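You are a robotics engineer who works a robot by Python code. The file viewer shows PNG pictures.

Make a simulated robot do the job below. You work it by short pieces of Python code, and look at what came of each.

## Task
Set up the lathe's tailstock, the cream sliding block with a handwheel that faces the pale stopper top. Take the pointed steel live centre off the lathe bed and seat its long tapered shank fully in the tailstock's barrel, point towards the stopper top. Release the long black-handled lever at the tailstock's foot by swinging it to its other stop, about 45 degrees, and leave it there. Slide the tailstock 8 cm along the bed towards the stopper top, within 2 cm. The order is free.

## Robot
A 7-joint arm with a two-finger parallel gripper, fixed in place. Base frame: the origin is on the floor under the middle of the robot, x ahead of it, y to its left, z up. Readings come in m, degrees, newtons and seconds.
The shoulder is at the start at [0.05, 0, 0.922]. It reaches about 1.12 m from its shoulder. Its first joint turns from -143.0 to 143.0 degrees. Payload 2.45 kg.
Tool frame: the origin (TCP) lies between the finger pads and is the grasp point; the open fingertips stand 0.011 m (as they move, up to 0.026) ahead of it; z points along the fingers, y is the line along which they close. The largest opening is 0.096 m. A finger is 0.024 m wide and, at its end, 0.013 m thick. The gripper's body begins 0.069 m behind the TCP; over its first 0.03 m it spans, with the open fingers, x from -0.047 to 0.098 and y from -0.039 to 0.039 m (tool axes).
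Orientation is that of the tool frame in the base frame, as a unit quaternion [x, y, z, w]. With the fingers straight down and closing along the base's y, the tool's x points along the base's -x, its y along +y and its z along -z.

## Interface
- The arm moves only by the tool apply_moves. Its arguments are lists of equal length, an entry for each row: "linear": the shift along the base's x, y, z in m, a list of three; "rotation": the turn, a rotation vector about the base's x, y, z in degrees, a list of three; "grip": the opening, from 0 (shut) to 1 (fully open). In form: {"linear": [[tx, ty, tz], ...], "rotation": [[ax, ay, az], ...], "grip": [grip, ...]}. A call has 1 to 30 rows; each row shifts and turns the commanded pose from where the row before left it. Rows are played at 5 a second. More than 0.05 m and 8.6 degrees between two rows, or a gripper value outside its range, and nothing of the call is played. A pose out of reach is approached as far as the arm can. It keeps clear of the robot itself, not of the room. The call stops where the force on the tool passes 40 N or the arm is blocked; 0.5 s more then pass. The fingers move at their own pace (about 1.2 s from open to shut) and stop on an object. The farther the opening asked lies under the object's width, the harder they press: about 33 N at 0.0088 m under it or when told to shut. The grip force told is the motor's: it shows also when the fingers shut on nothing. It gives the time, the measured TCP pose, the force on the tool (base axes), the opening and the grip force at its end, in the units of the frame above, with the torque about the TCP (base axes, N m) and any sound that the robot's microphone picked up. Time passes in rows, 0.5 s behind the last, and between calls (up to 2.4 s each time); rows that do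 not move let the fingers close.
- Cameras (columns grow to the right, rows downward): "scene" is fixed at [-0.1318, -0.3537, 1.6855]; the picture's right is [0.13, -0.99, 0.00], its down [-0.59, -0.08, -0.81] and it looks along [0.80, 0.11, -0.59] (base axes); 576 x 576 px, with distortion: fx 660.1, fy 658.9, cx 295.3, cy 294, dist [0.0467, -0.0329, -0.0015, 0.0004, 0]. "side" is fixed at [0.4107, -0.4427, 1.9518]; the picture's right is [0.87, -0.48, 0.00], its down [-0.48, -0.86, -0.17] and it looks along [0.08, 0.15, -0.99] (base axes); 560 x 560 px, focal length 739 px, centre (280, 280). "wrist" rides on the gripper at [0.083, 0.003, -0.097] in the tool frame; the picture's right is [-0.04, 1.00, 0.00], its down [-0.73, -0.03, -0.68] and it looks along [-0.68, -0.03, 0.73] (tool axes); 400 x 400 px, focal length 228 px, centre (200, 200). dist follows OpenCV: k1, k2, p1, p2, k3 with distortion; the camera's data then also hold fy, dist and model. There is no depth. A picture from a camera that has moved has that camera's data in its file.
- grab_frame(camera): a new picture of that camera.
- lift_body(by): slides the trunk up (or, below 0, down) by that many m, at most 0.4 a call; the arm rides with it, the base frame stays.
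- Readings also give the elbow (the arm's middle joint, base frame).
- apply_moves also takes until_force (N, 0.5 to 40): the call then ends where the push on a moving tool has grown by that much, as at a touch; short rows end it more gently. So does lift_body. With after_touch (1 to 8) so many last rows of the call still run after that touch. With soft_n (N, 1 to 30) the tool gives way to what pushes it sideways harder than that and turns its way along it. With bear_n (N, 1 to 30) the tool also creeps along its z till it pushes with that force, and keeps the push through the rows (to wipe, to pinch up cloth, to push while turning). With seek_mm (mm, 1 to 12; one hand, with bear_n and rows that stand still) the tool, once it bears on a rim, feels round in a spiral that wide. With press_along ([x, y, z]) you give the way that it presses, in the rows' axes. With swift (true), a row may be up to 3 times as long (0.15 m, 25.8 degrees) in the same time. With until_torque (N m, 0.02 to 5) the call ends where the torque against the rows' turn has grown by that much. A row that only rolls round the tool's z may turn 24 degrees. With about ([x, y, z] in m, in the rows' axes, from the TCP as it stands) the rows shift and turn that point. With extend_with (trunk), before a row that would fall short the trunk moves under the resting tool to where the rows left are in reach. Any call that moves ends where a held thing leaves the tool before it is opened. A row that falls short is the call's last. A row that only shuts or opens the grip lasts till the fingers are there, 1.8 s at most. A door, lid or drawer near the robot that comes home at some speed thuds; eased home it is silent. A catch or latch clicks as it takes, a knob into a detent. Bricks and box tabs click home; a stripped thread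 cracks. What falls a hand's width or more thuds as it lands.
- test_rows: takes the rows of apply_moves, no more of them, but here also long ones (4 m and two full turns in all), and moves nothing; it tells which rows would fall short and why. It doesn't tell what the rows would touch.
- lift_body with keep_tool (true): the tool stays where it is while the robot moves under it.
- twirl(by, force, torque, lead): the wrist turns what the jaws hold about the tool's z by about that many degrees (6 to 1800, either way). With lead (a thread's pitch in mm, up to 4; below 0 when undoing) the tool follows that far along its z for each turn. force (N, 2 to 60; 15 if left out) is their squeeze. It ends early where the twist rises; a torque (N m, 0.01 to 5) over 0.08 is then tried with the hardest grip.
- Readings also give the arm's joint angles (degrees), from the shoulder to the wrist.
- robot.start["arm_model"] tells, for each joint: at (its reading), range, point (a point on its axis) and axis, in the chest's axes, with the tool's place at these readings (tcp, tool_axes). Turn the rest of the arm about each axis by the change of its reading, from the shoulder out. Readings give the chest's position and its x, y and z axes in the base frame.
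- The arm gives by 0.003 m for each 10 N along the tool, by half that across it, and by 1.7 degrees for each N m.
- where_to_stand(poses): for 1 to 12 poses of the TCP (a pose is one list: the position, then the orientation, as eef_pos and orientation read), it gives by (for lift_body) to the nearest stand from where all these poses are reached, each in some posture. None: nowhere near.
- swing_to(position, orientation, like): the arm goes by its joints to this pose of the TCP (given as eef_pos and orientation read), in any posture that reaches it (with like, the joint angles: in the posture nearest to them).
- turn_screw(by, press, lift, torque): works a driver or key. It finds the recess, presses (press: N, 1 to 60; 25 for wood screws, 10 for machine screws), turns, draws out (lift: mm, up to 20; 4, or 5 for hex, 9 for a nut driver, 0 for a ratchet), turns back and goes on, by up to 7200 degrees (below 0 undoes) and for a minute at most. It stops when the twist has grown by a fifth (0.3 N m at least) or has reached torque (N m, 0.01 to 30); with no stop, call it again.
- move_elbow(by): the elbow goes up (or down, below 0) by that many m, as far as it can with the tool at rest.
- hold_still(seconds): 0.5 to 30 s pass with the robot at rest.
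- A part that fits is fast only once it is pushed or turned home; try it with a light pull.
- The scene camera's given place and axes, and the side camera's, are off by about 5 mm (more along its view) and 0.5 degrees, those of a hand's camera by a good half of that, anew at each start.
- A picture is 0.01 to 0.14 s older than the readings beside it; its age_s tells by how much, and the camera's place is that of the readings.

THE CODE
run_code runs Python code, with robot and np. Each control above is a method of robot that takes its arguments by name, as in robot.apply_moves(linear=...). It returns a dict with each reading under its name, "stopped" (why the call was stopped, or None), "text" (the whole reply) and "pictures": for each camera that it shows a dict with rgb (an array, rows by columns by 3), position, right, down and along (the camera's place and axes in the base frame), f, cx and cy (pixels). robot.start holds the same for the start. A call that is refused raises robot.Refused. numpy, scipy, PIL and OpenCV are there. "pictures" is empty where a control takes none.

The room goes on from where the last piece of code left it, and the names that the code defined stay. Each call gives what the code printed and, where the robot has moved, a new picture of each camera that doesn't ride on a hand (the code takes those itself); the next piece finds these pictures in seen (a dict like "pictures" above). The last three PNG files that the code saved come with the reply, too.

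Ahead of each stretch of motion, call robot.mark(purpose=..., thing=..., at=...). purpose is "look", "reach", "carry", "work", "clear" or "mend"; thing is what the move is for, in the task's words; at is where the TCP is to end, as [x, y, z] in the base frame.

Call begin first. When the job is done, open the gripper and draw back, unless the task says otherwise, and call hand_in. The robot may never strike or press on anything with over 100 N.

Request:
begin()

```text
The code runs in /workdir/runs/start0.
time: 0.0
eef_pos: [0.4027, -0.0455, 1.3004]
orientation: [0.0, 1.0, 0.0, 0.001]
ft_force: [0.3, 0.1, 0.5]
wrist_torque: [0.0, 0.03, -0.04]
width: 0.0959
grip_force: 0.1
joint angles: [2.9, 0.8, 1.9, 15.4, -4.2, 38.6, -4.9]
elbow: [0.1758, -0.0284, 1.5243]
trunk travel left (down, up): [-0.582, 0.058]
chest position: [0.0009, -0.0004, 1.0075]
chest axes: [[1.0, 0.0002, 0.0], [-0.0002, 1.0, -0.0001], [0.0, 0.0001, 1.0]]
at 0 s; pictures: scene, side
```

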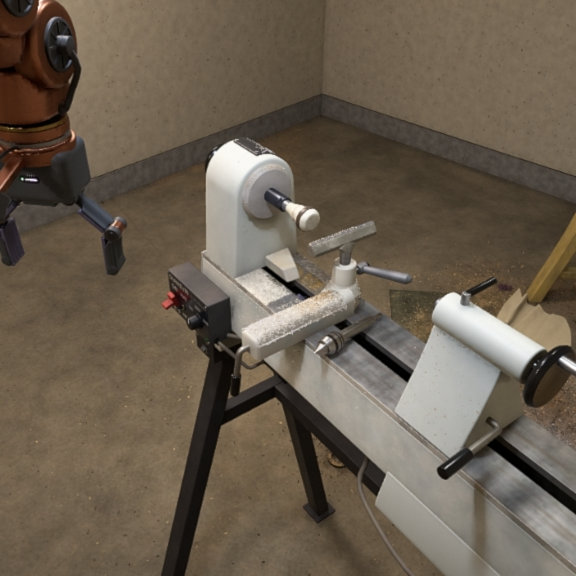

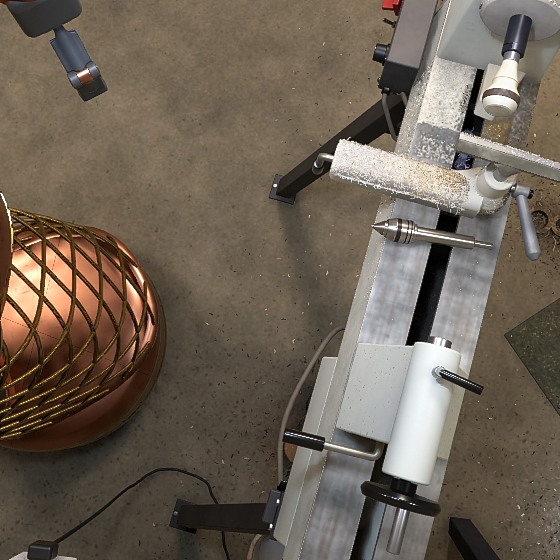

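```python
import numpy as np, cv2
from PIL import Image
s=robot.start
print(s.keys())
print(s['arm_model'])
for k,v in s['pictures'].items():
    print(k,{a:(b if a!='rgb' else b.shape) for a,b in v.items()})
w=robot.grab_frame(camera='wrist')
print(w.keys(), w['text'])
for k,v in w['pictures'].items():
    print(k,{a:(b if a!='rgb' else b.shape) for a,b in v.items()})
def crop(img,x0,y0,x1,y1,sc,name):
    im=Image.fromarray(img[y0:y1,x0:x1]).resize(((x1-x0)*sc,(y1-y0)*sc),Image.BICUBIC)
    im.save(name)
P0=s['pictures']
crop(P0['scene']['rgb'],280,240,576,500,4,'a.png')
crop(P0['side']['rgb'],270,190,560,560,3,'b.png')
Image.fromarray(w['pictures']['wrist']['rgb']).resize((800,800),Image.BICUBIC).save('c.png')
```

```text
dict_keys(['stopped', 'text', 'time', 'eef_pos', 'orientation', 'ft_force', 'wrist_torque', 'width', 'grip_force', 'joint angles', 'elbow', 'trunk travel left (down, up)', 'chest position', 'chest axes', 'pictures', 'arm_model'])
{'at': [2.9, 0.85, 1.9, 15.39, -4.22, 38.61, -4.92], 'range': [[-141.0, 141.0], [-24.0, 37.0], [-36.0, 36.0], [-17.0, 37.0], [-164.0, 164.0], [-39.0, 39.0], [-172.0, 172.0]], 'point': [[0.05, -0.0001, -0.0849], [0.0531, -0.0002, 0.1394], [0.0592, -0.0029, 0.2786], [0.1734, -0.025, 0.5183], [0.2359, -0.0303, 0.5486], [0.4024, -0.0446, 0.5057], [0.4024, -0.0446, 0.4457]], 'axis': [[0.0, 0.0001, -1.0], [0.1518, 2.9962, 0.0002], [1.9955, -0.1011, -0.0888], [0.2138, 3.9855, 0.2653], [0.8968, -0.0771, 0.4356], [0.2568, 2.989, 0.0004], [-0.0001, 0.0001, -1.0]], 'slides': [False, False, False, False, False, False, False], 'tcp': [0.4024, -0.0446, 0.2941], 'tool_axes': [[-1.0, -0.0003, 0.0001], [-0.0003, 1.0, 0.0001], [-0.0001, 0.0001, -1.0]]}
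scene {'position': array([-0.1318, -0.3537,  1.6855]), 'right': array([ 0.1313, -0.9913,  0.    ]), 'down': array([-0.5873, -0.0778, -0.8056]), 'along': array([ 0.7987,  0.1058, -0.5924]), 'f': 660.1, 'cx': 295.3, 'cy': 294.0, 'fy': 658.9, 'dist': array([ 0.0467, -0.0329, -0.0015,  0.0004,  0.    ]), 'model': 'radial', 'age_s': 0.023, 'rgb': (576, 576, 3)}
wrist {'position': array([ 0.3204, -0.0409,  1.3987]), 'right': array([0.0394, 0.9992, 0.0011]), 'down': array([ 0.734 , -0.0297,  0.6785]), 'along': array([ 0.678 , -0.0259, -0.7346]), 'f': 227.5, 'cx': 200.0, 'cy': 200.0, 'age_s': 0.024, 'rgb': (400, 400, 3)}
side {'position': array([ 0.4107, -0.4427,  1.9518]), 'right': array([ 0.8747, -0.4847,  0.    ]), 'down': array([-0.4778, -0.8621, -0.169 ]), 'along': array([ 0.0819,  0.1478, -0.9856]), 'f': 739.0, 'cx': 280.0, 'cy': 280.0, 'age_s': 0.041, 'rgb': (560, 560, 3)}
dict_keys(['stopped', 'text', 'taken', 'pictures']) taken
wrist {'position': array([ 0.3204, -0.0409,  1.3987]), 'right': array([0.0394, 0.9992, 0.0011]), 'down': array([ 0.734 , -0.0297,  0.6785]), 'along': array([ 0.678 , -0.0259, -0.7346]), 'f': 227.5, 'cx': 200.0, 'cy': 200.0, 'age_s': 0.024, 'rgb': (400, 400, 3)}
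at 0 s; pictures: a.png, b.png, c.png
```

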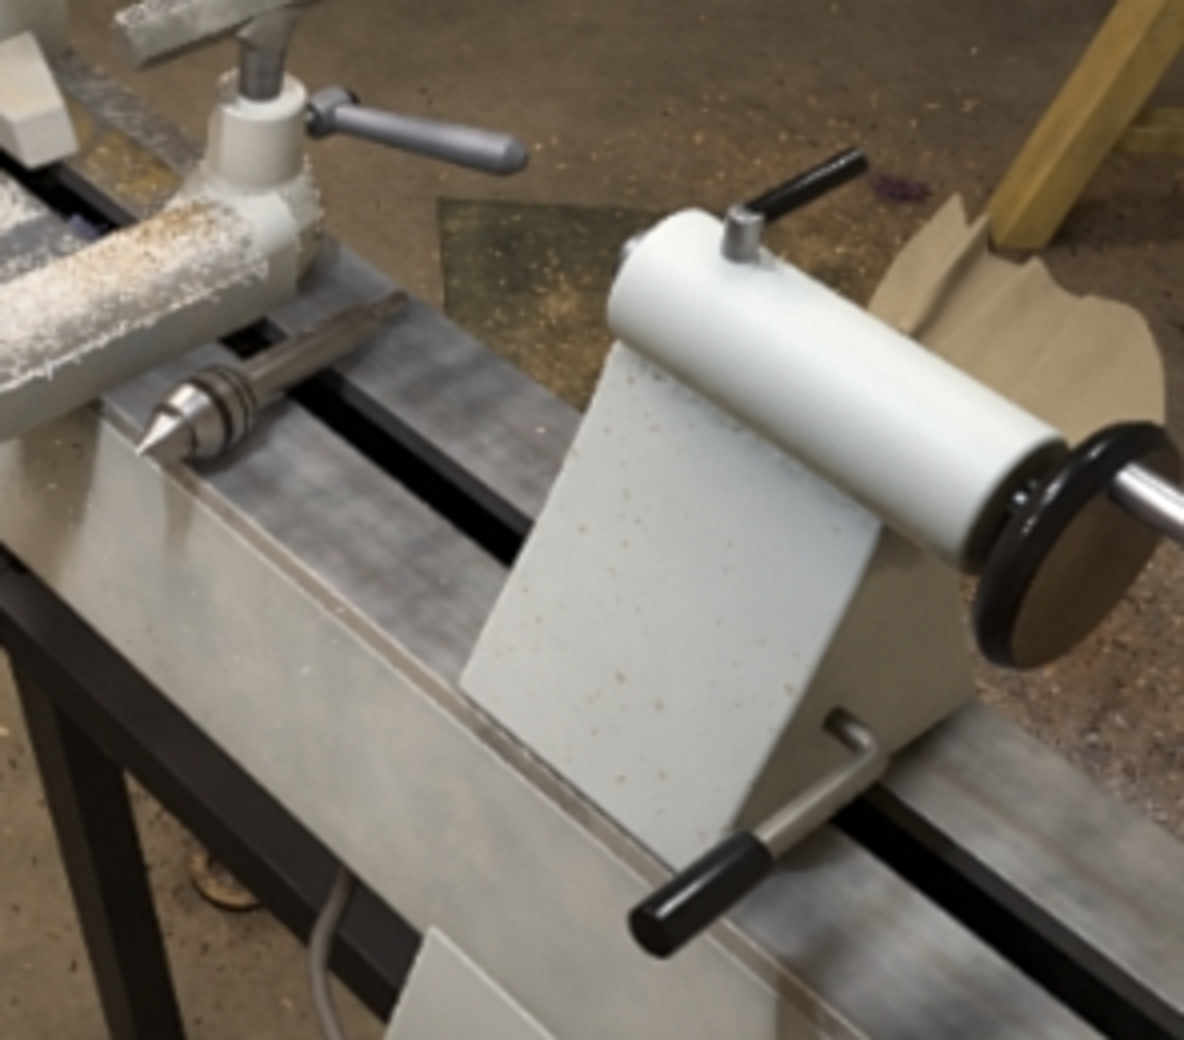

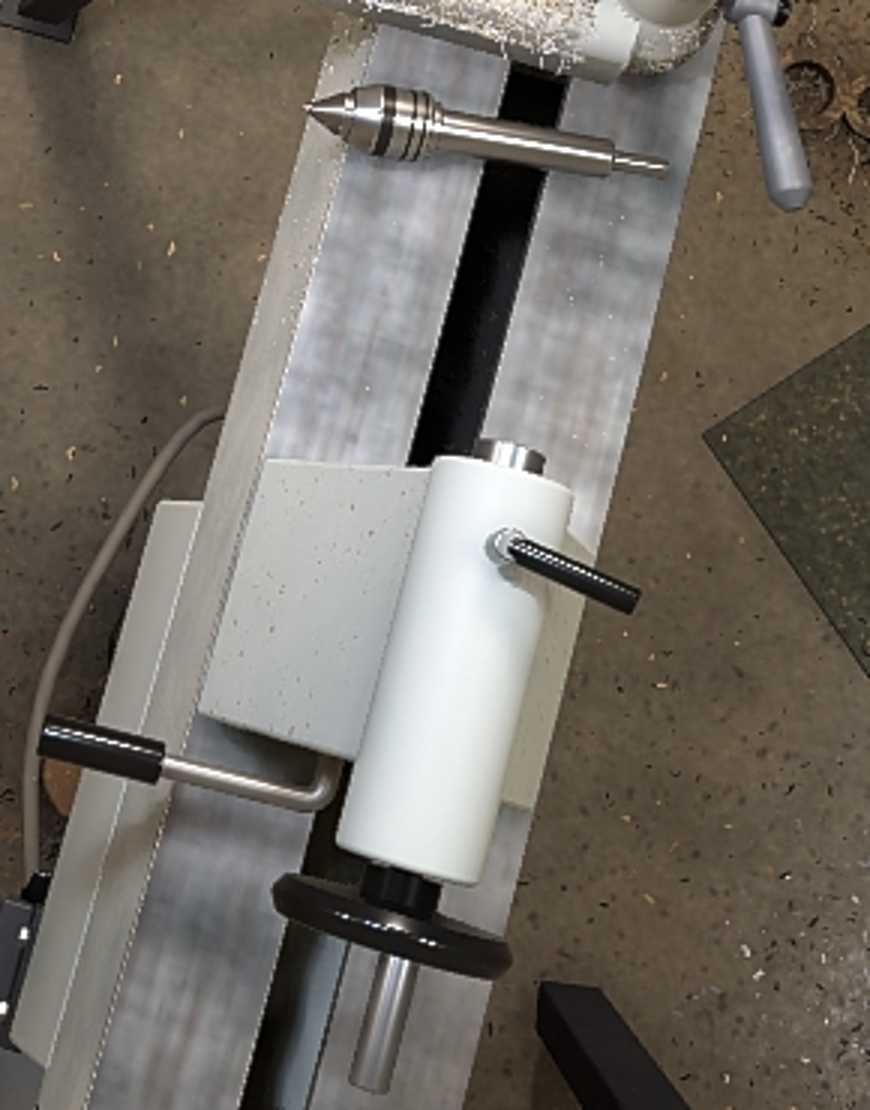

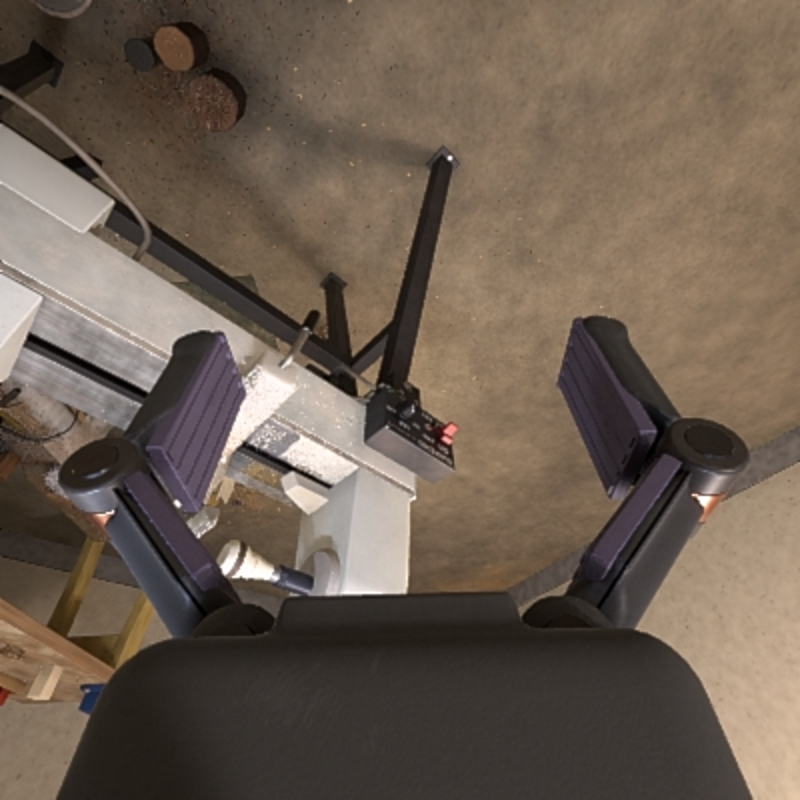

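```python
from scipy.spatial.transform import Rotation as Rot
from scipy.optimize import least_squares
from PIL import ImageDraw
np.set_printoptions(precision=4,suppress=True,linewidth=160)
def Kd(c):
    K=np.array([[c['f'],0,c['cx']],[0,c.get('fy',c['f']),c['cy']],[0,0,1.]])
    return K,np.array(c.get('dist',np.zeros(5)),float)
def Rc(c):
    R=np.array([c['right'],c['down'],c['along']],float)
    u,_,vt=np.linalg.svd(R); return u@vt
def ray(c,uv):
    K,d=Kd(c)
    p=cv2.undistortPoints(np.array([[uv]],float),K,d)[0,0]
    v=Rc(c).T@np.array([p[0],p[1],1.]); return np.array(c['position'],float),v/np.linalg.norm(v)
def proj(c,X):
    K,d=Kd(c); X=np.atleast_2d(np.array(X,float))
    Y=(X-np.array(c['position']))@Rc(c).T
    p,_=cv2.projectPoints(Y,np.zeros(3),np.zeros(3),K,d); return p[:,0,:]
def tri(obs):
    A=np.zeros((3,3));b=np.zeros(3)
    for c,uv in obs:
        o,v=ray(c,uv);M=np.eye(3)-np.outer(v,v);A+=M;b+=M@o
    X=np.linalg.solve(A,b)
    return X,[np.round(proj(c,X)[0]-uv,1) for c,uv in obs]
def onz(c,uv,z):
    o,v=ray(c,uv);return o+v*(z-o[2])/v[2]
def zoom(c,x0,y0,x1,y1,sc,name,pts=None,grid=10,lines=None):
    img=c['rgb']
    im=Image.fromarray(img[y0:y1,x0:x1]).resize(((x1-x0)*sc,(y1-y0)*sc),Image.BICUBIC)
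    d=ImageDraw.Draw(im)
    # continuous coords: pixel i covers i..i+1
    if grid:
        for x in range((x0//grid+1)*grid,x1,grid):
            d.line([((x-x0)*sc,0),((x-x0)*sc,8)],fill=(255,255,0)); d.text(((x-x0)*sc+2,8),str(x),fill=(255,255,0))
        for y in range((y0//grid+1)*grid,y1,grid):
            d.line([(0,(y-y0)*sc),(8,(y-y0)*sc)],fill=(255,255,0)); d.text((10,(y-y0)*sc-5),str(y),fill=(255,255,0))
    if pts is not None:
        for p in pts:
            u,v=(p[0]-x0)*sc,(p[1]-y0)*sc
            d.ellipse([u-2,v-2,u+2,v+2],fill=(255,0,0))
    if lines is not None:
        for L in lines:
            d.line([((p[0]-x0)*sc,(p[1]-y0)*sc) for p in L],fill=(0,255,0),width=1)
    im.save(name)
sc0,sd0,wr0=P0['scene'],P0['side'],P0['wrist']
zoom(sc0,300,290,400,370,10,'a.png')
zoom(sd0,360,195,510,275,8,'b.png')
f=lambda u,v:(280+u/4,240+v/4)
g=lambda u,v:(270+u/3,190+v/3)
for n,a,b in [('tip',f(136,453),g(305,108)),('tail',f(407,299),g(668,167)),('ts near-front foot',f(459,686),g(267,459)),('ts near-rear foot',f(693,888),g(197,712)),('lever end',f(650,932),g(42,735)),('lever black start',f(752,853),g(162,763)),('small lever end',f(862,158),g(636,601)),('post top',f(743,212),g(505,545)),('rest lever end',f(527,157),g(793,208)),('lever bend',f(876,757),g(320,798))]:
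    print(n,*tri([(sc0,a),(sd0,b)]))
```

```text
tip [ 0.6298 -0.2891  1.0084] [array([4.7, 1.2]), array([-2.4, -5.1])]
tail [ 0.7603 -0.3892  0.9933] [array([3.5, 0.7]), array([-1.9, -4.2])]
ts near-front foot [ 0.541  -0.4143  0.9909] [array([4.8, 1. ]), array([-2. , -4.9])]
ts near-rear foot [ 0.4615 -0.4923  0.9899] [array([6. , 1.2]), array([-2.1, -5.7])]
lever end [ 0.3996 -0.4679  1.0406] [array([5.6, 1.2]), array([-1.9, -5.3])]
lever black start [ 0.4366 -0.5011  1.0383] [array([5.5, 1. ]), array([-1.9, -5.3])]
small lever end [ 0.5992 -0.5233  1.1915] [array([3.8, 0.4]), array([-1.8, -4.4])]
post top [ 0.5713 -0.4852  1.1862] [array([4.4, 0.6]), array([-2., -5.])]
rest lever end [ 0.7701 -0.4321  1.0641] [array([3.7, 0.7]), array([-2. , -4.5])]
lever bend [ 0.4856 -0.5444  1.0347] [array([5.2, 0.9]), array([-1.8, -5.2])]
at 0 s; pictures: a.png, b.png
```

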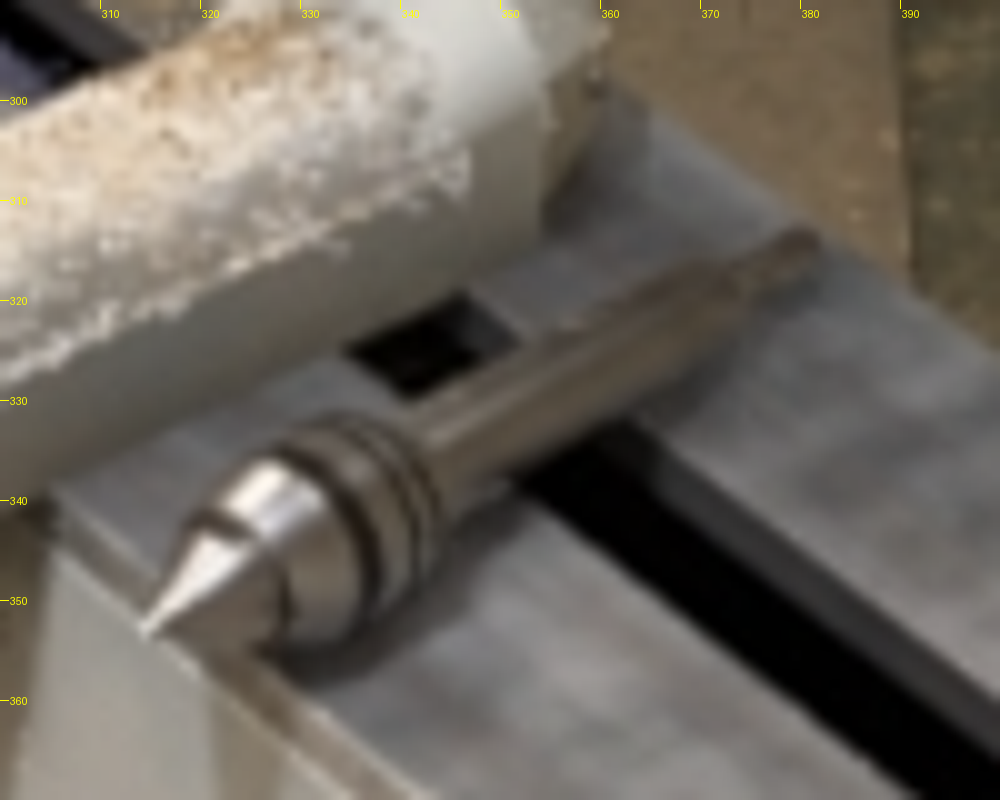

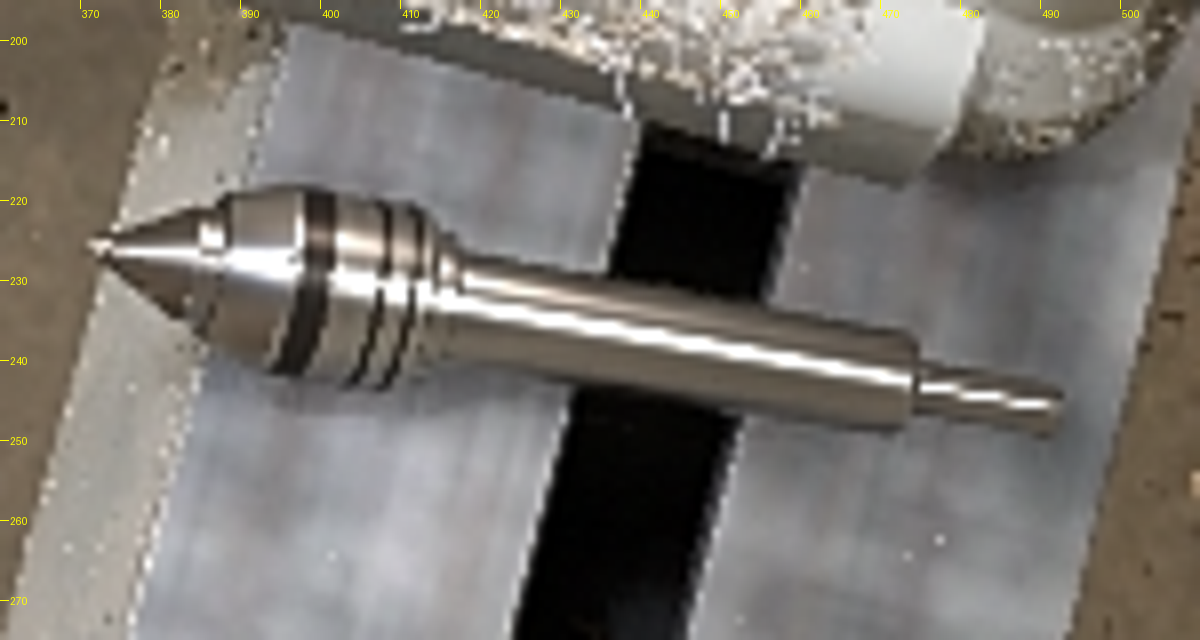

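```python
zoom(sc0,0,110,160,290,6,'a.png')
zoom(sc0,160,130,430,410,4,'b.png',grid=20)
zoom(sd0,300,0,560,270,4,'c.png',grid=20)
```

```text
at 0 s; pictures: a.png, b.png, c.png
```

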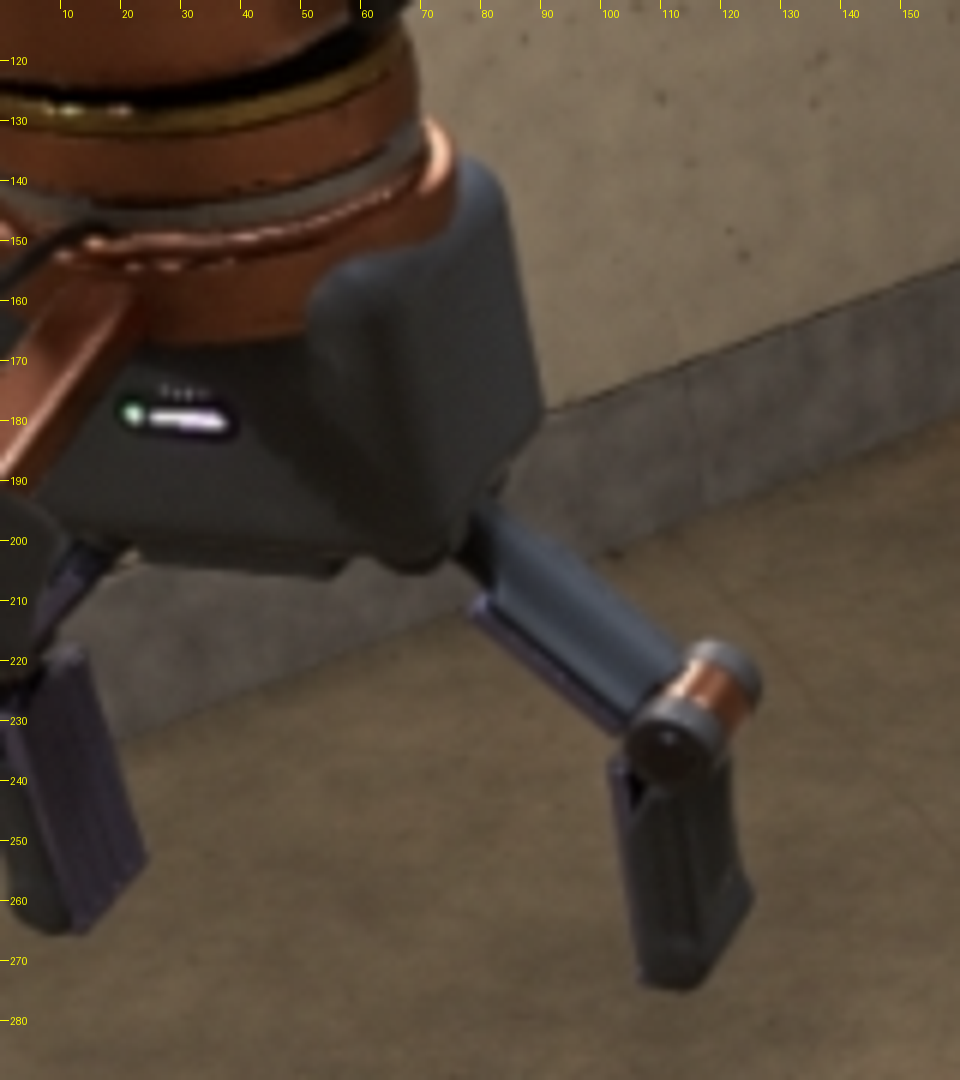

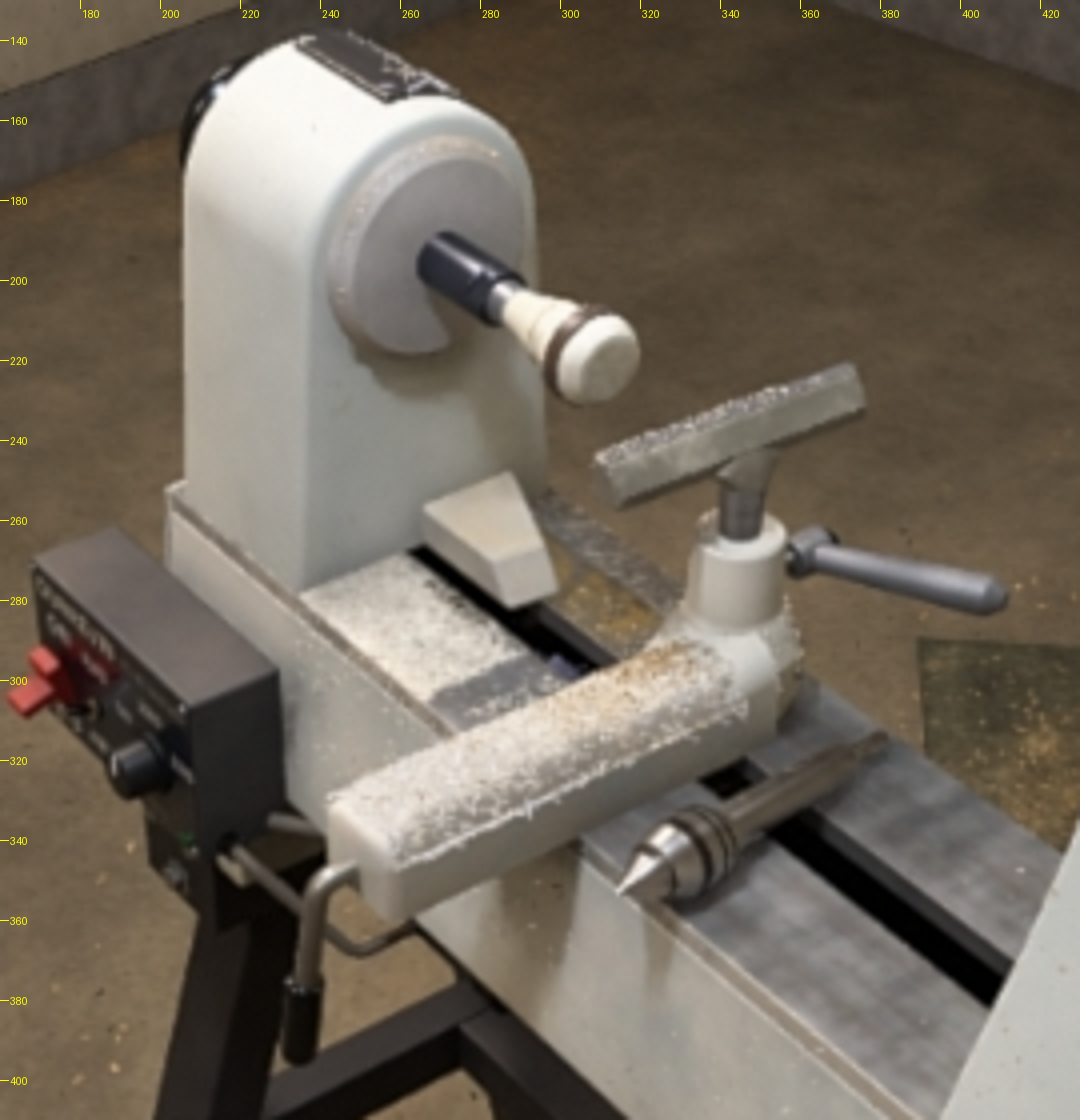

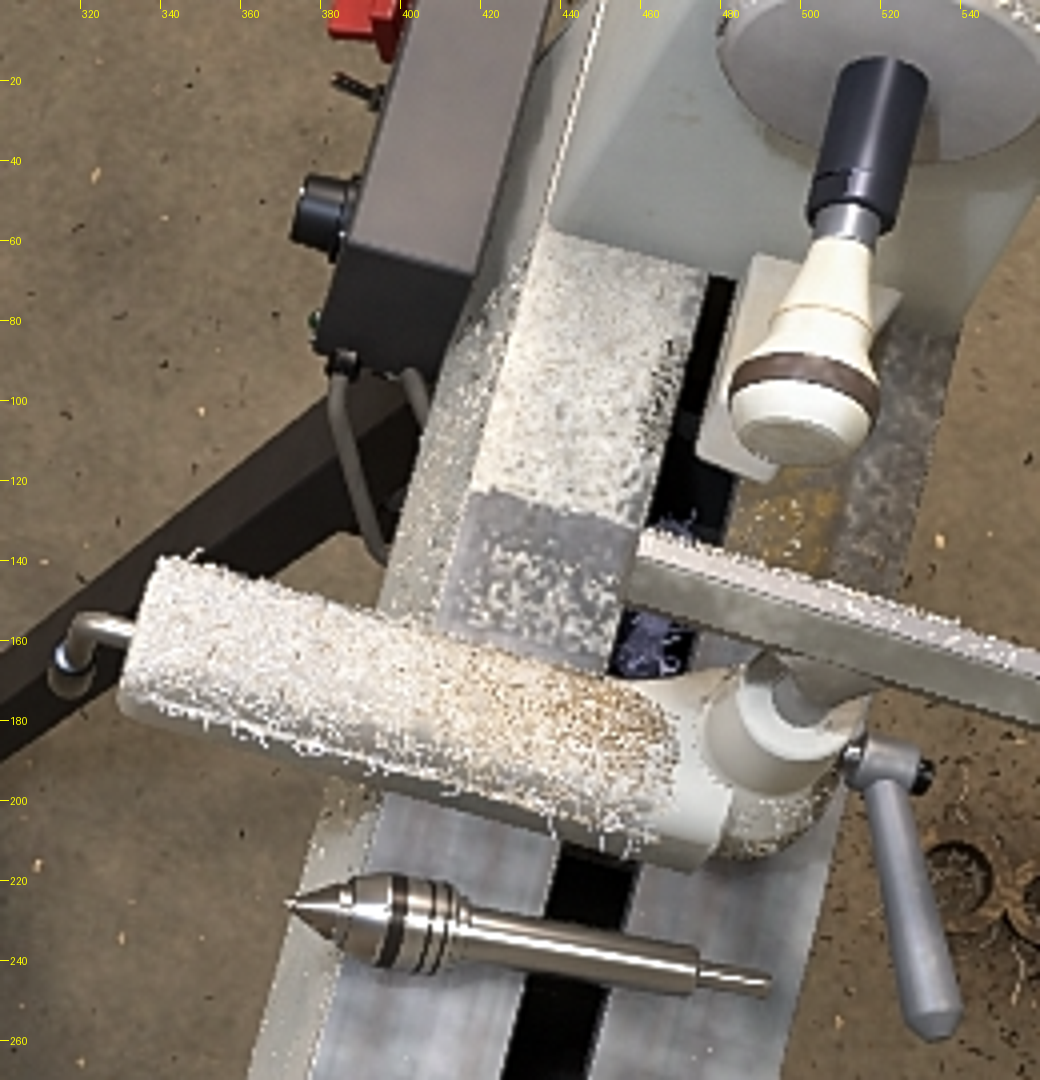

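```python
zoom(sd0,0,0,130,120,8,'a.png')
zoom(wr0,0,60,240,320,5,'b.png',grid=20)
zoom(wr0,240,140,400,320,6,'c.png',grid=20)
```

```text
at 0 s; pictures: a.png, b.png, c.png
```

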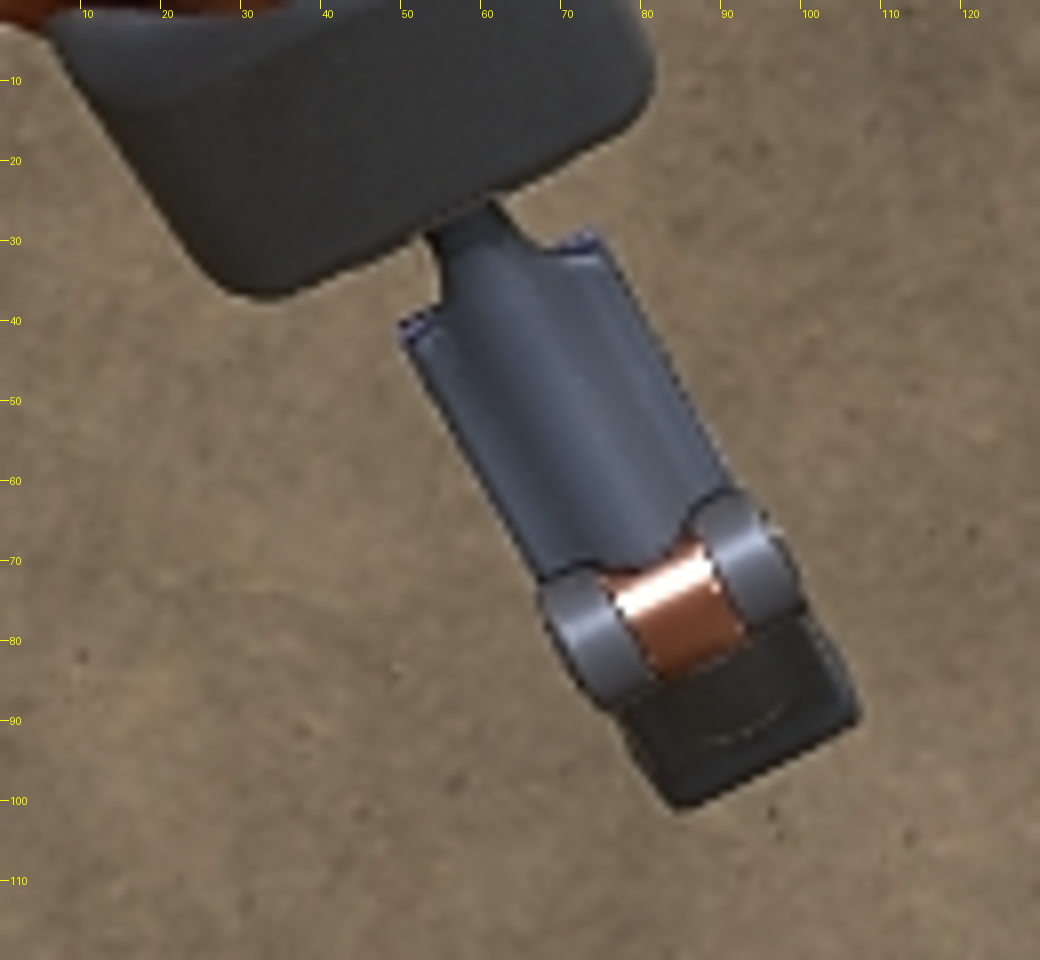

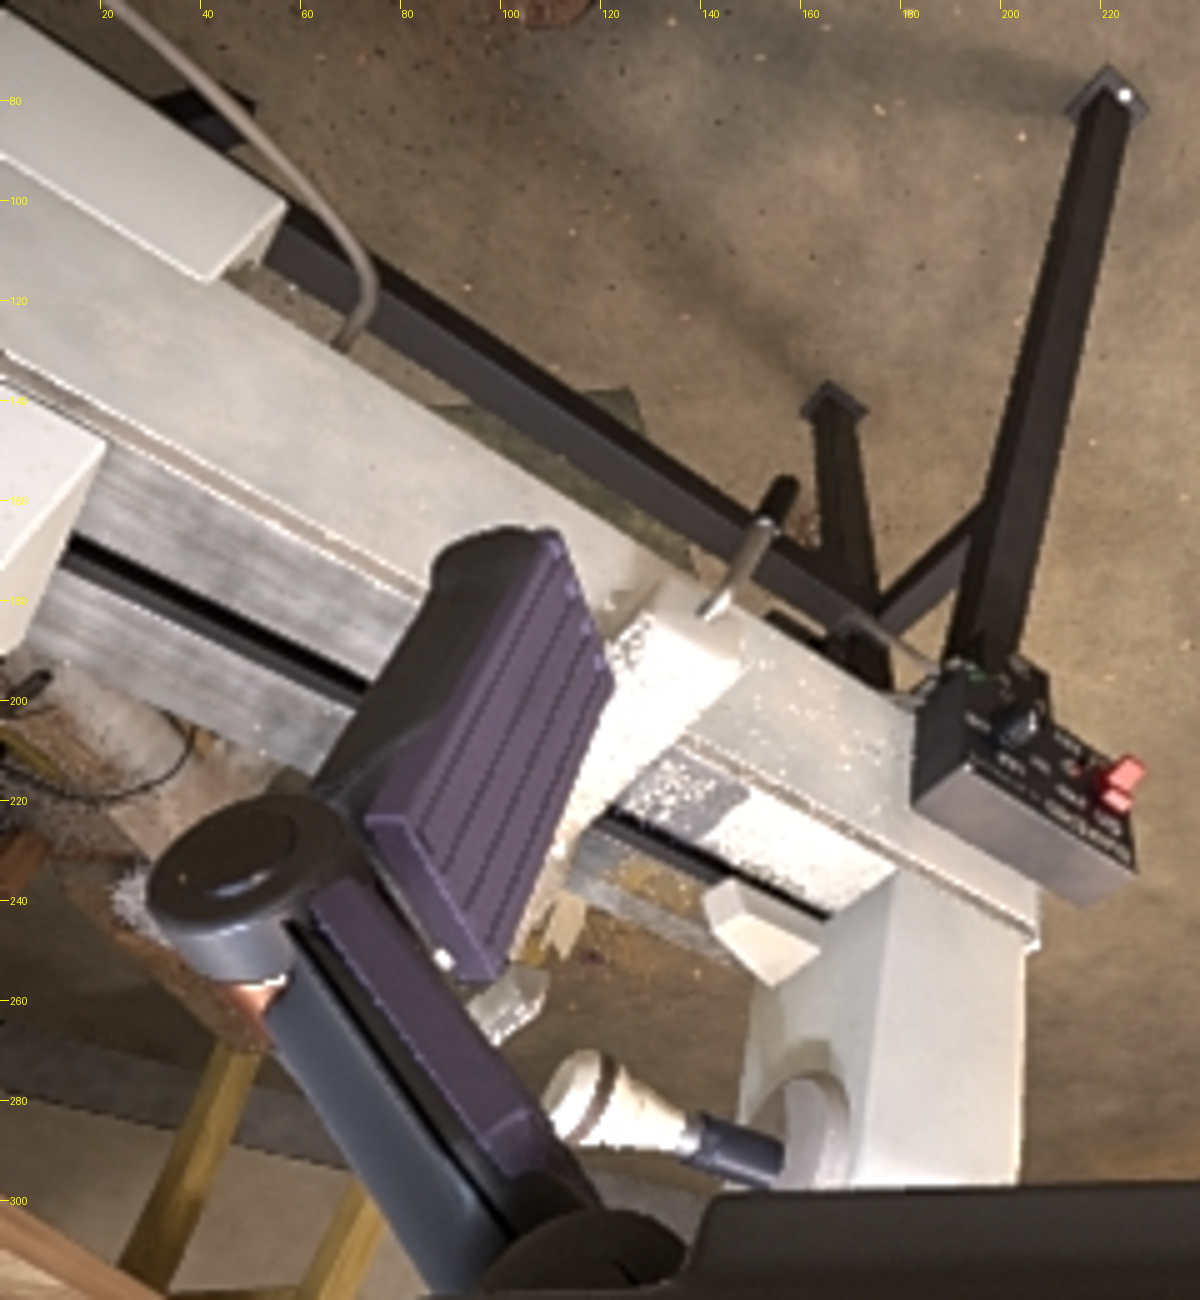

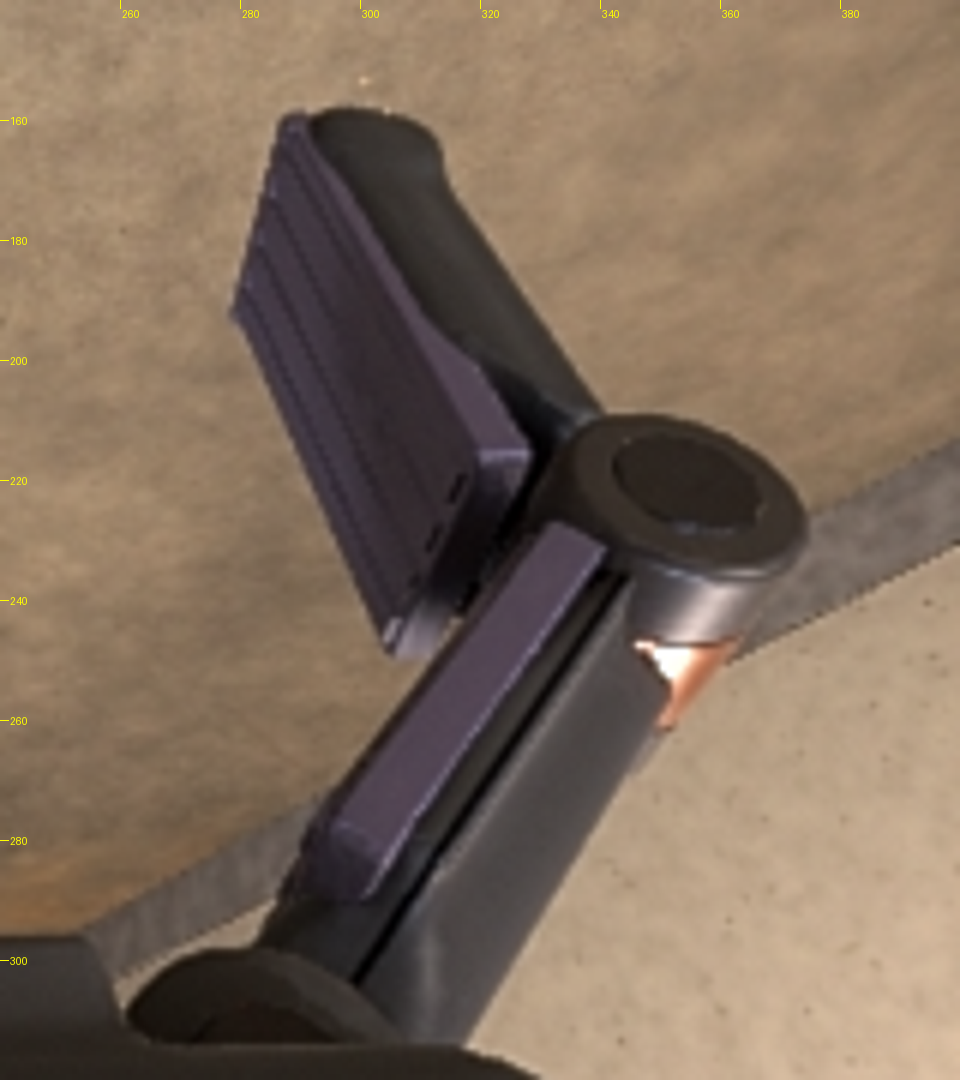

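```python
zoom(sd0,260,150,380,250,8,'a.png')
zoom(sd0,270,320,500,540,5,'b.png')
zoom(sc0,290,380,540,576,5,'c.png')
```

```text
at 0 s; pictures: a.png, b.png, c.png
```

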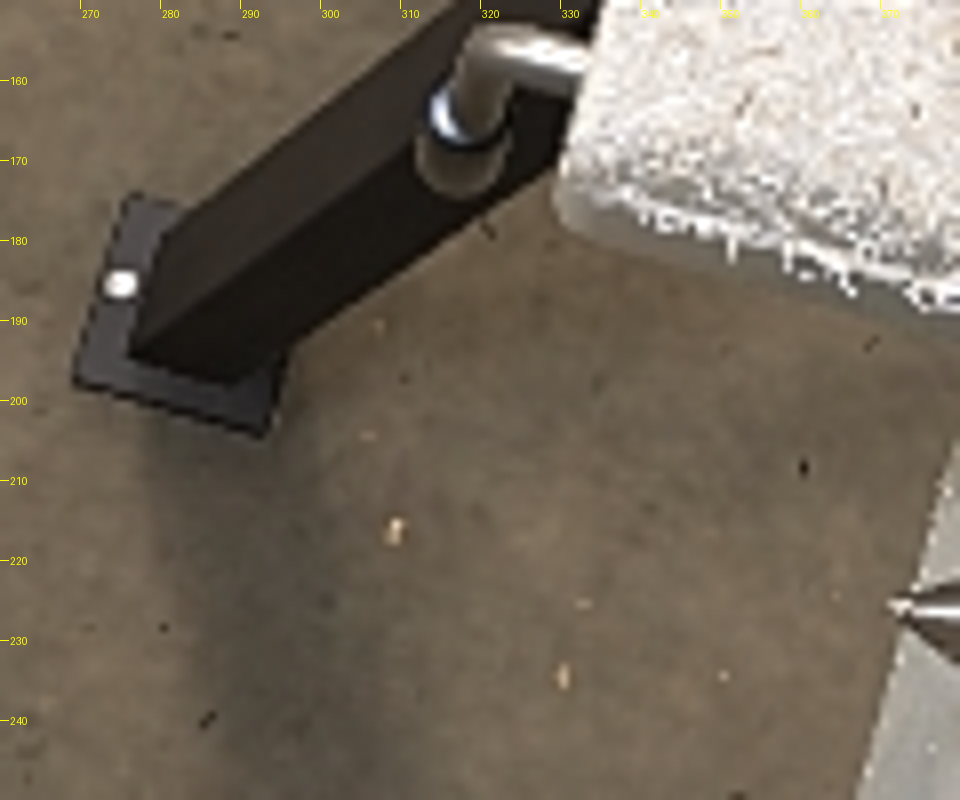

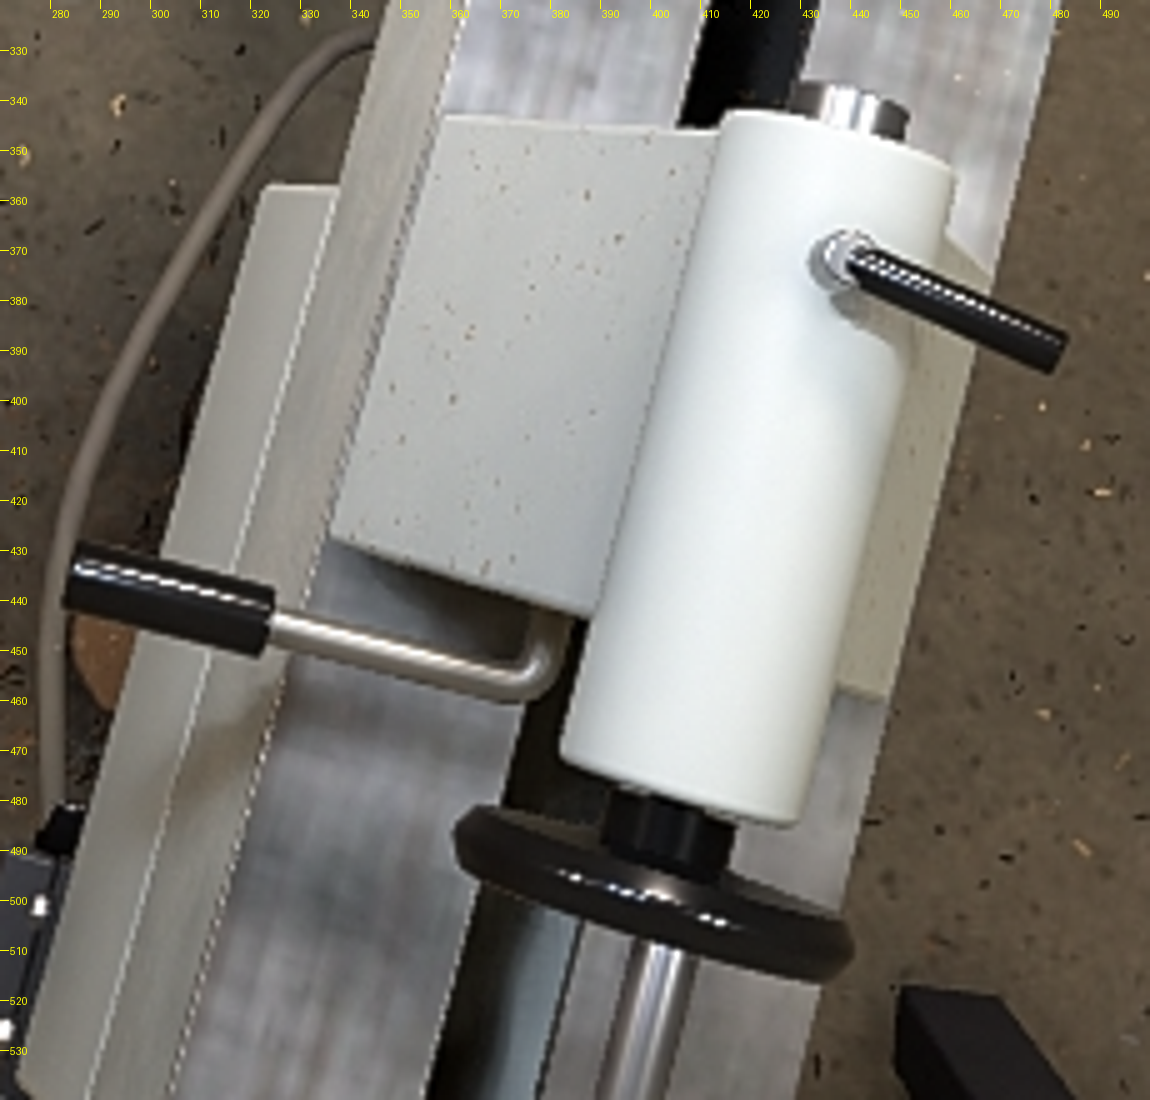

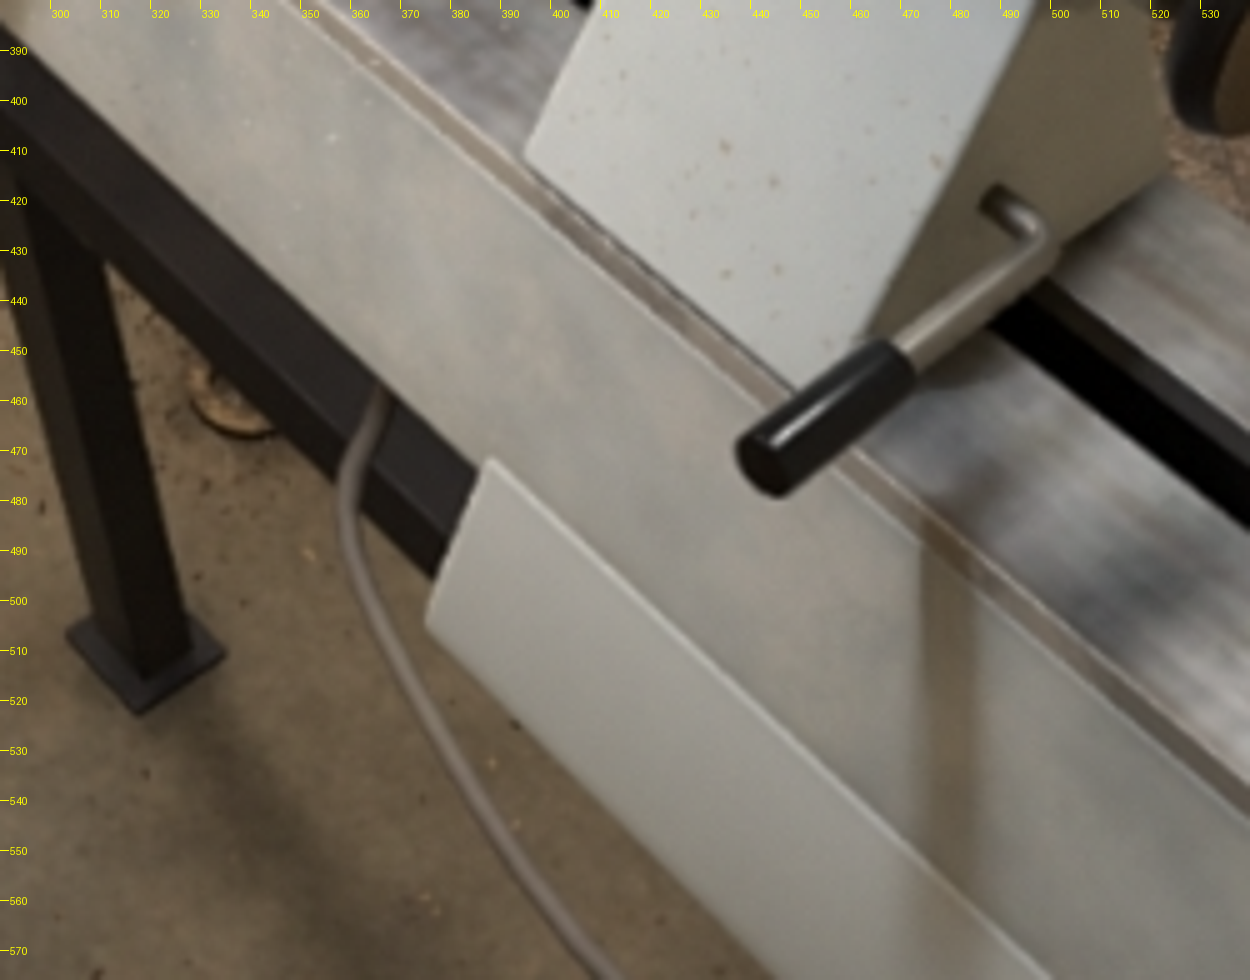

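```python
def pose(r): return np.array(r['eef_pos'],float),Rot.from_quat(r['orientation']).as_matrix()
VIEWS={'sc':('scene',sc0),'sd':('side',sd0),'w0':('wrist',wr0)}
POSES={'w0':pose(s)}
OBS={ # static points
 'A':{'sc':(207.5,307.5),'sd':(386.3,61.3),'w0':(193.5,212.3)},
 'B':{'sc':(229.3,297.5),'sd':(418.5,68.3),'w0':(182.5,220.7)},
 'C':{'sc':(168.3,269),'w0':(227.4,235)},
 'D':{'sc':(188.5,261.7),'w0':(217,241.3)},
 'bolt':{'sd':(275,185.4),'w0':(225,79)},
 'foot1':{'sd':(269,198.2),'w0':(221.4,73)},
 'foot2':{'sc':(317.7,523),'w0':(165.5,135.7)},
 'chip1':{'sd':(309.4,216.2),'w0':(204.3,87.2)},
 'hs':{'sc':(235.3,278.3),'sd':(437.8,57.3),'w0':(179.4,233.4)},
 'tsf':{'sc':(394.8,411.3),'sd':(359,343),'w0':(21.2,148.7)},
 'box1':{'sc':(387.8,471.2),'sd':(337.8,357.2),'w0':(41.6,116.4)},
 'box2':{'sc':(375,504.5),'sd':(323.2,356.8),'w0':(57.2,101)},
 'tip':{'sc':(314.0,353.5),'sd':(371.2,225.6)},
 'tail':{'sc':(381.3,314.2),'sd':(492.6,246.4)},
 'spot1':{'sc':(435.2,409.3),'sd':(360.5,399.8)},
 'levend':{'sc':(442.6,473),'sd':(283.7,434.8)},
 'slevend':{'sc':(495.5,279.5),'sd':(482,390.8)},
 'wedge':{'sc':(287,282.3),'sd':(474,113.3),'w0':(140.4,238.6)},
 'stop':{'sc':(312.8,220.5),'sd':(498.8,110)},
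}
FLOOR=['foot1','foot2','chip1']
# points that ride on the tool (fully open): name -> (prior xyz, sigma), obs list (view,pose key,uv)
TP={'Rtn':([0.011,-0.048,0.011],[.001,.0005,.001]),'Rtf':([-0.011,-0.048,0.011],[.001,.0005,.001]),
    'Ltn':([0.011,0.048,0.011],[.001,.0005,.001]),'Ltf':([-0.011,0.048,0.011],[.001,.0005,.001])}
TOBS=[('Rtn','w0','w0',(112,167.3)),('Rtf','w0','w0',(123,196.5)),('Ruf','w0','w0',(100,255)),('Run','w0','w0',(81.3,224)),
      ('Ltn','w0','w0',(286.7,160.3)),('Ltf','w0','w0',(278.5,192.5)),('Luf','w0','w0',(304.5,248.5)),('Lun','w0','w0',(320,215.5)),
      ('Ltf','sc','w0',(24.7,253)),('Ltn','sc','w0',(13.8,265.5)),('Luf','sc','w0',(13.5,218.3)),
      ('Rkn','sc','w0',(110.8,234.2)),('Rkn','sd','w0',(70.8,81.8)),('Rkf','sd','w0',(97.3,68.3)),('Rkn','w0','w0',(48.5,230.8)),('Lkn','w0','w0',(354.6,220.3))]
def toolpt(n,g):
    sy=1 if n[0]=='L' else -1; sx=1 if n[2]=='n' else -1
    if n[1]=='t': return np.array([sx*g[0],sy*g[1],g[2]])
    if n[1]=='u': return np.array([sx*g[0],sy*g[1],g[3]])
    return np.array([sx*g[4],sy*g[5],g[6]])
def corr(c,d):
    R=Rc(c); R2=Rot.from_rotvec(d[3:]).as_matrix()@R
    o=dict(c); o['position']=np.array(c['position'])+R.T@d[:3]; o['right'],o['down'],o['along']=R2; return o
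CI={'scene':0,'side':1,'wrist':2}
def BA(verbose=True):
    names=list(OBS)
    X0=[tri([(VIEWS[v][1],uv) for v,uv in OBS[n].items()])[0] for n in names]
    g0=np.array([.011,.048,.011,-.027,.013,.058,-.03])
    x0=np.r_[np.zeros(18),g0,np.ravel(X0)]
    def res(x,rep=False):
        D=x[:18].reshape(3,6);g=x[18:25];X=x[25:].reshape(-1,3)
        C={k:corr(c,D[CI[t]]) for k,(t,c) in VIEWS.items()}
        r=[]
        for n,P in zip(names,X):
            es={}
            for v,uv in OBS[n].items():
                e=proj(C[v],P)[0]-uv; r+=list(e/0.5); es[v]=tuple(np.round(e,1).tolist())
            if n in FLOOR: r.append(P[2]/0.004)
            if rep: print(n,P,es)
        for n,v,pk,uv in TOBS:
            p,R=POSES[pk]; e=proj(C[v],p+R@toolpt(n,g))[0]-uv; r+=list(e/0.7)
            if rep: print(n,v,np.round(e,1))
        for i in range(3):
            k=1 if i<2 else .55
            r+=list(D[i,:3]/(np.array([.004,.004,.007])*k))+list(D[i,3:]/(np.radians(.4)*k))
        r+=list((g-g0)/np.array([.001,.0005,.001,.01,.002,.01,.01]))
        return np.array(r)
    o=least_squares(res,x0,loss='soft_l1',f_scale=2,x_scale=0.01)
    if verbose: res(o.x,True)
    D=o.x[:18].reshape(3,6); print(np.c_[D[:,:3]*1000,np.degrees(D[:,3:])]); print('g',o.x[18:25])
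    return D,dict(zip(names,o.x[25:].reshape(-1,3)))
D,PT=BA()
```

```text
A [ 0.7873 -0.0796  0.9392] {'sc': (-0.1, 0.3), 'sd': (0.0, -0.3), 'w0': (-0.6, 0.2)}
B [ 0.8218 -0.1125  0.9403] {'sc': (-0.1, 0.2), 'sd': (0.0, 0.1), 'w0': (0.0, 0.6)}
C [0.8899 0.0226 0.9441] {'sc': (-0.1, 0.2), 'w0': (-0.1, 0.3)}
D [ 0.9194 -0.0098  0.9449] {'sc': (-0.0, 0.2), 'w0': (-0.0, 0.3)}
bolt [0.6855 0.0913 0.0092] {'sd': (-0.0, 0.1), 'w0': (0.1, 0.1)}
foot1 [0.6554 0.0704 0.    ] {'sd': (0.1, -0.1), 'w0': (-0.1, -0.2)}
foot2 [ 1.012  -0.2899  0.    ] {'sc': (0.0, -0.0), 'w0': (0.0, -0.0)}
chip1 [ 0.7263 -0.0266 -0.0008] {'sd': (-0.1, -0.0), 'w0': (-0.2, 0.2)}
hs [ 0.8413 -0.1216  0.9714] {'sc': (0.1, 0.2), 'sd': (-0.1, -0.0), 'w0': (0.2, 0.3)}
tsf [ 0.5426 -0.416   0.9786] {'sc': (-0.2, -0.2), 'sd': (0.1, 0.1), 'w0': (0.0, -0.3)}
box1 [ 0.5196 -0.4162  0.8732] {'sc': (-0.4, 0.1), 'sd': (0.1, 0.2), 'w0': (-0.2, 0.2)}
box2 [ 0.5068 -0.4033  0.8075] {'sc': (-0.2, -0.2), 'sd': (0.2, 0.2), 'w0': (0.0, -0.3)}
tip [ 0.6323 -0.2897  0.993 ] {'sc': (0.1, 0.0), 'sd': (-0.0, -0.1)}
tail [ 0.7614 -0.3908  0.9816] {'sc': (-0.1, -0.0), 'sd': (0.0, 0.0)}
spot1 [ 0.5034 -0.4756  1.0324] {'sc': (8.6, 0.2), 'sd': (-0.3, -1.9)}
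levend [ 0.4007 -0.4693  1.0291] {'sc': (-0.2, -0.0), 'sd': (0.1, 0.2)}
slevend [ 0.6007 -0.5242  1.1813] {'sc': (-0.4, -0.1), 'sd': (0.1, 0.3)}
wedge [ 0.8377 -0.2195  0.9807] {'sc': (0.8, -2.2), 'sd': (-0.2, 0.2), 'w0': (5.1, -2.0)}
stop [ 0.7984 -0.265   1.1325] {'sc': (-0.0, -0.0), 'sd': (0.0, 0.0)}
Rtn w0 [-0.8 -0.8]
Rtf w0 [-0.8  0.3]
Ruf w0 [0.6 0.1]
Run w0 [1.2 0.1]
Ltn w0 [ 1.2 -0.8]
Ltf w0 [ 1.4 -1.5]
Luf w0 [-0.6  0.4]
Lun w0 [-1.5  0.6]
Ltf sc [-0.6  0.1]
Ltn sc [ 0.2 -0.4]
Luf sc [ 0.6 -0.5]
Rkn sc [-0.6  1.4]
Rkn sd [ 0.3 -0.1]
Rkf sd [-0.1  0. ]
Rkn w0 [-0.3 -0. ]
Lkn w0 [-0.1  0.3]
[[-2.3696  5.7275  4.815   0.3563 -0.5069  0.6411]
 [ 3.5686 -1.3617 10.6487 -0.1522  0.2448 -0.0402]
 [-1.6568 -0.451   2.1667 -0.2773 -0.1339 -0.3477]]
g [ 0.0113  0.049   0.0104 -0.0324  0.0127  0.0608 -0.0367]
at 0 s; pictures: none, as the robot has not moved
```

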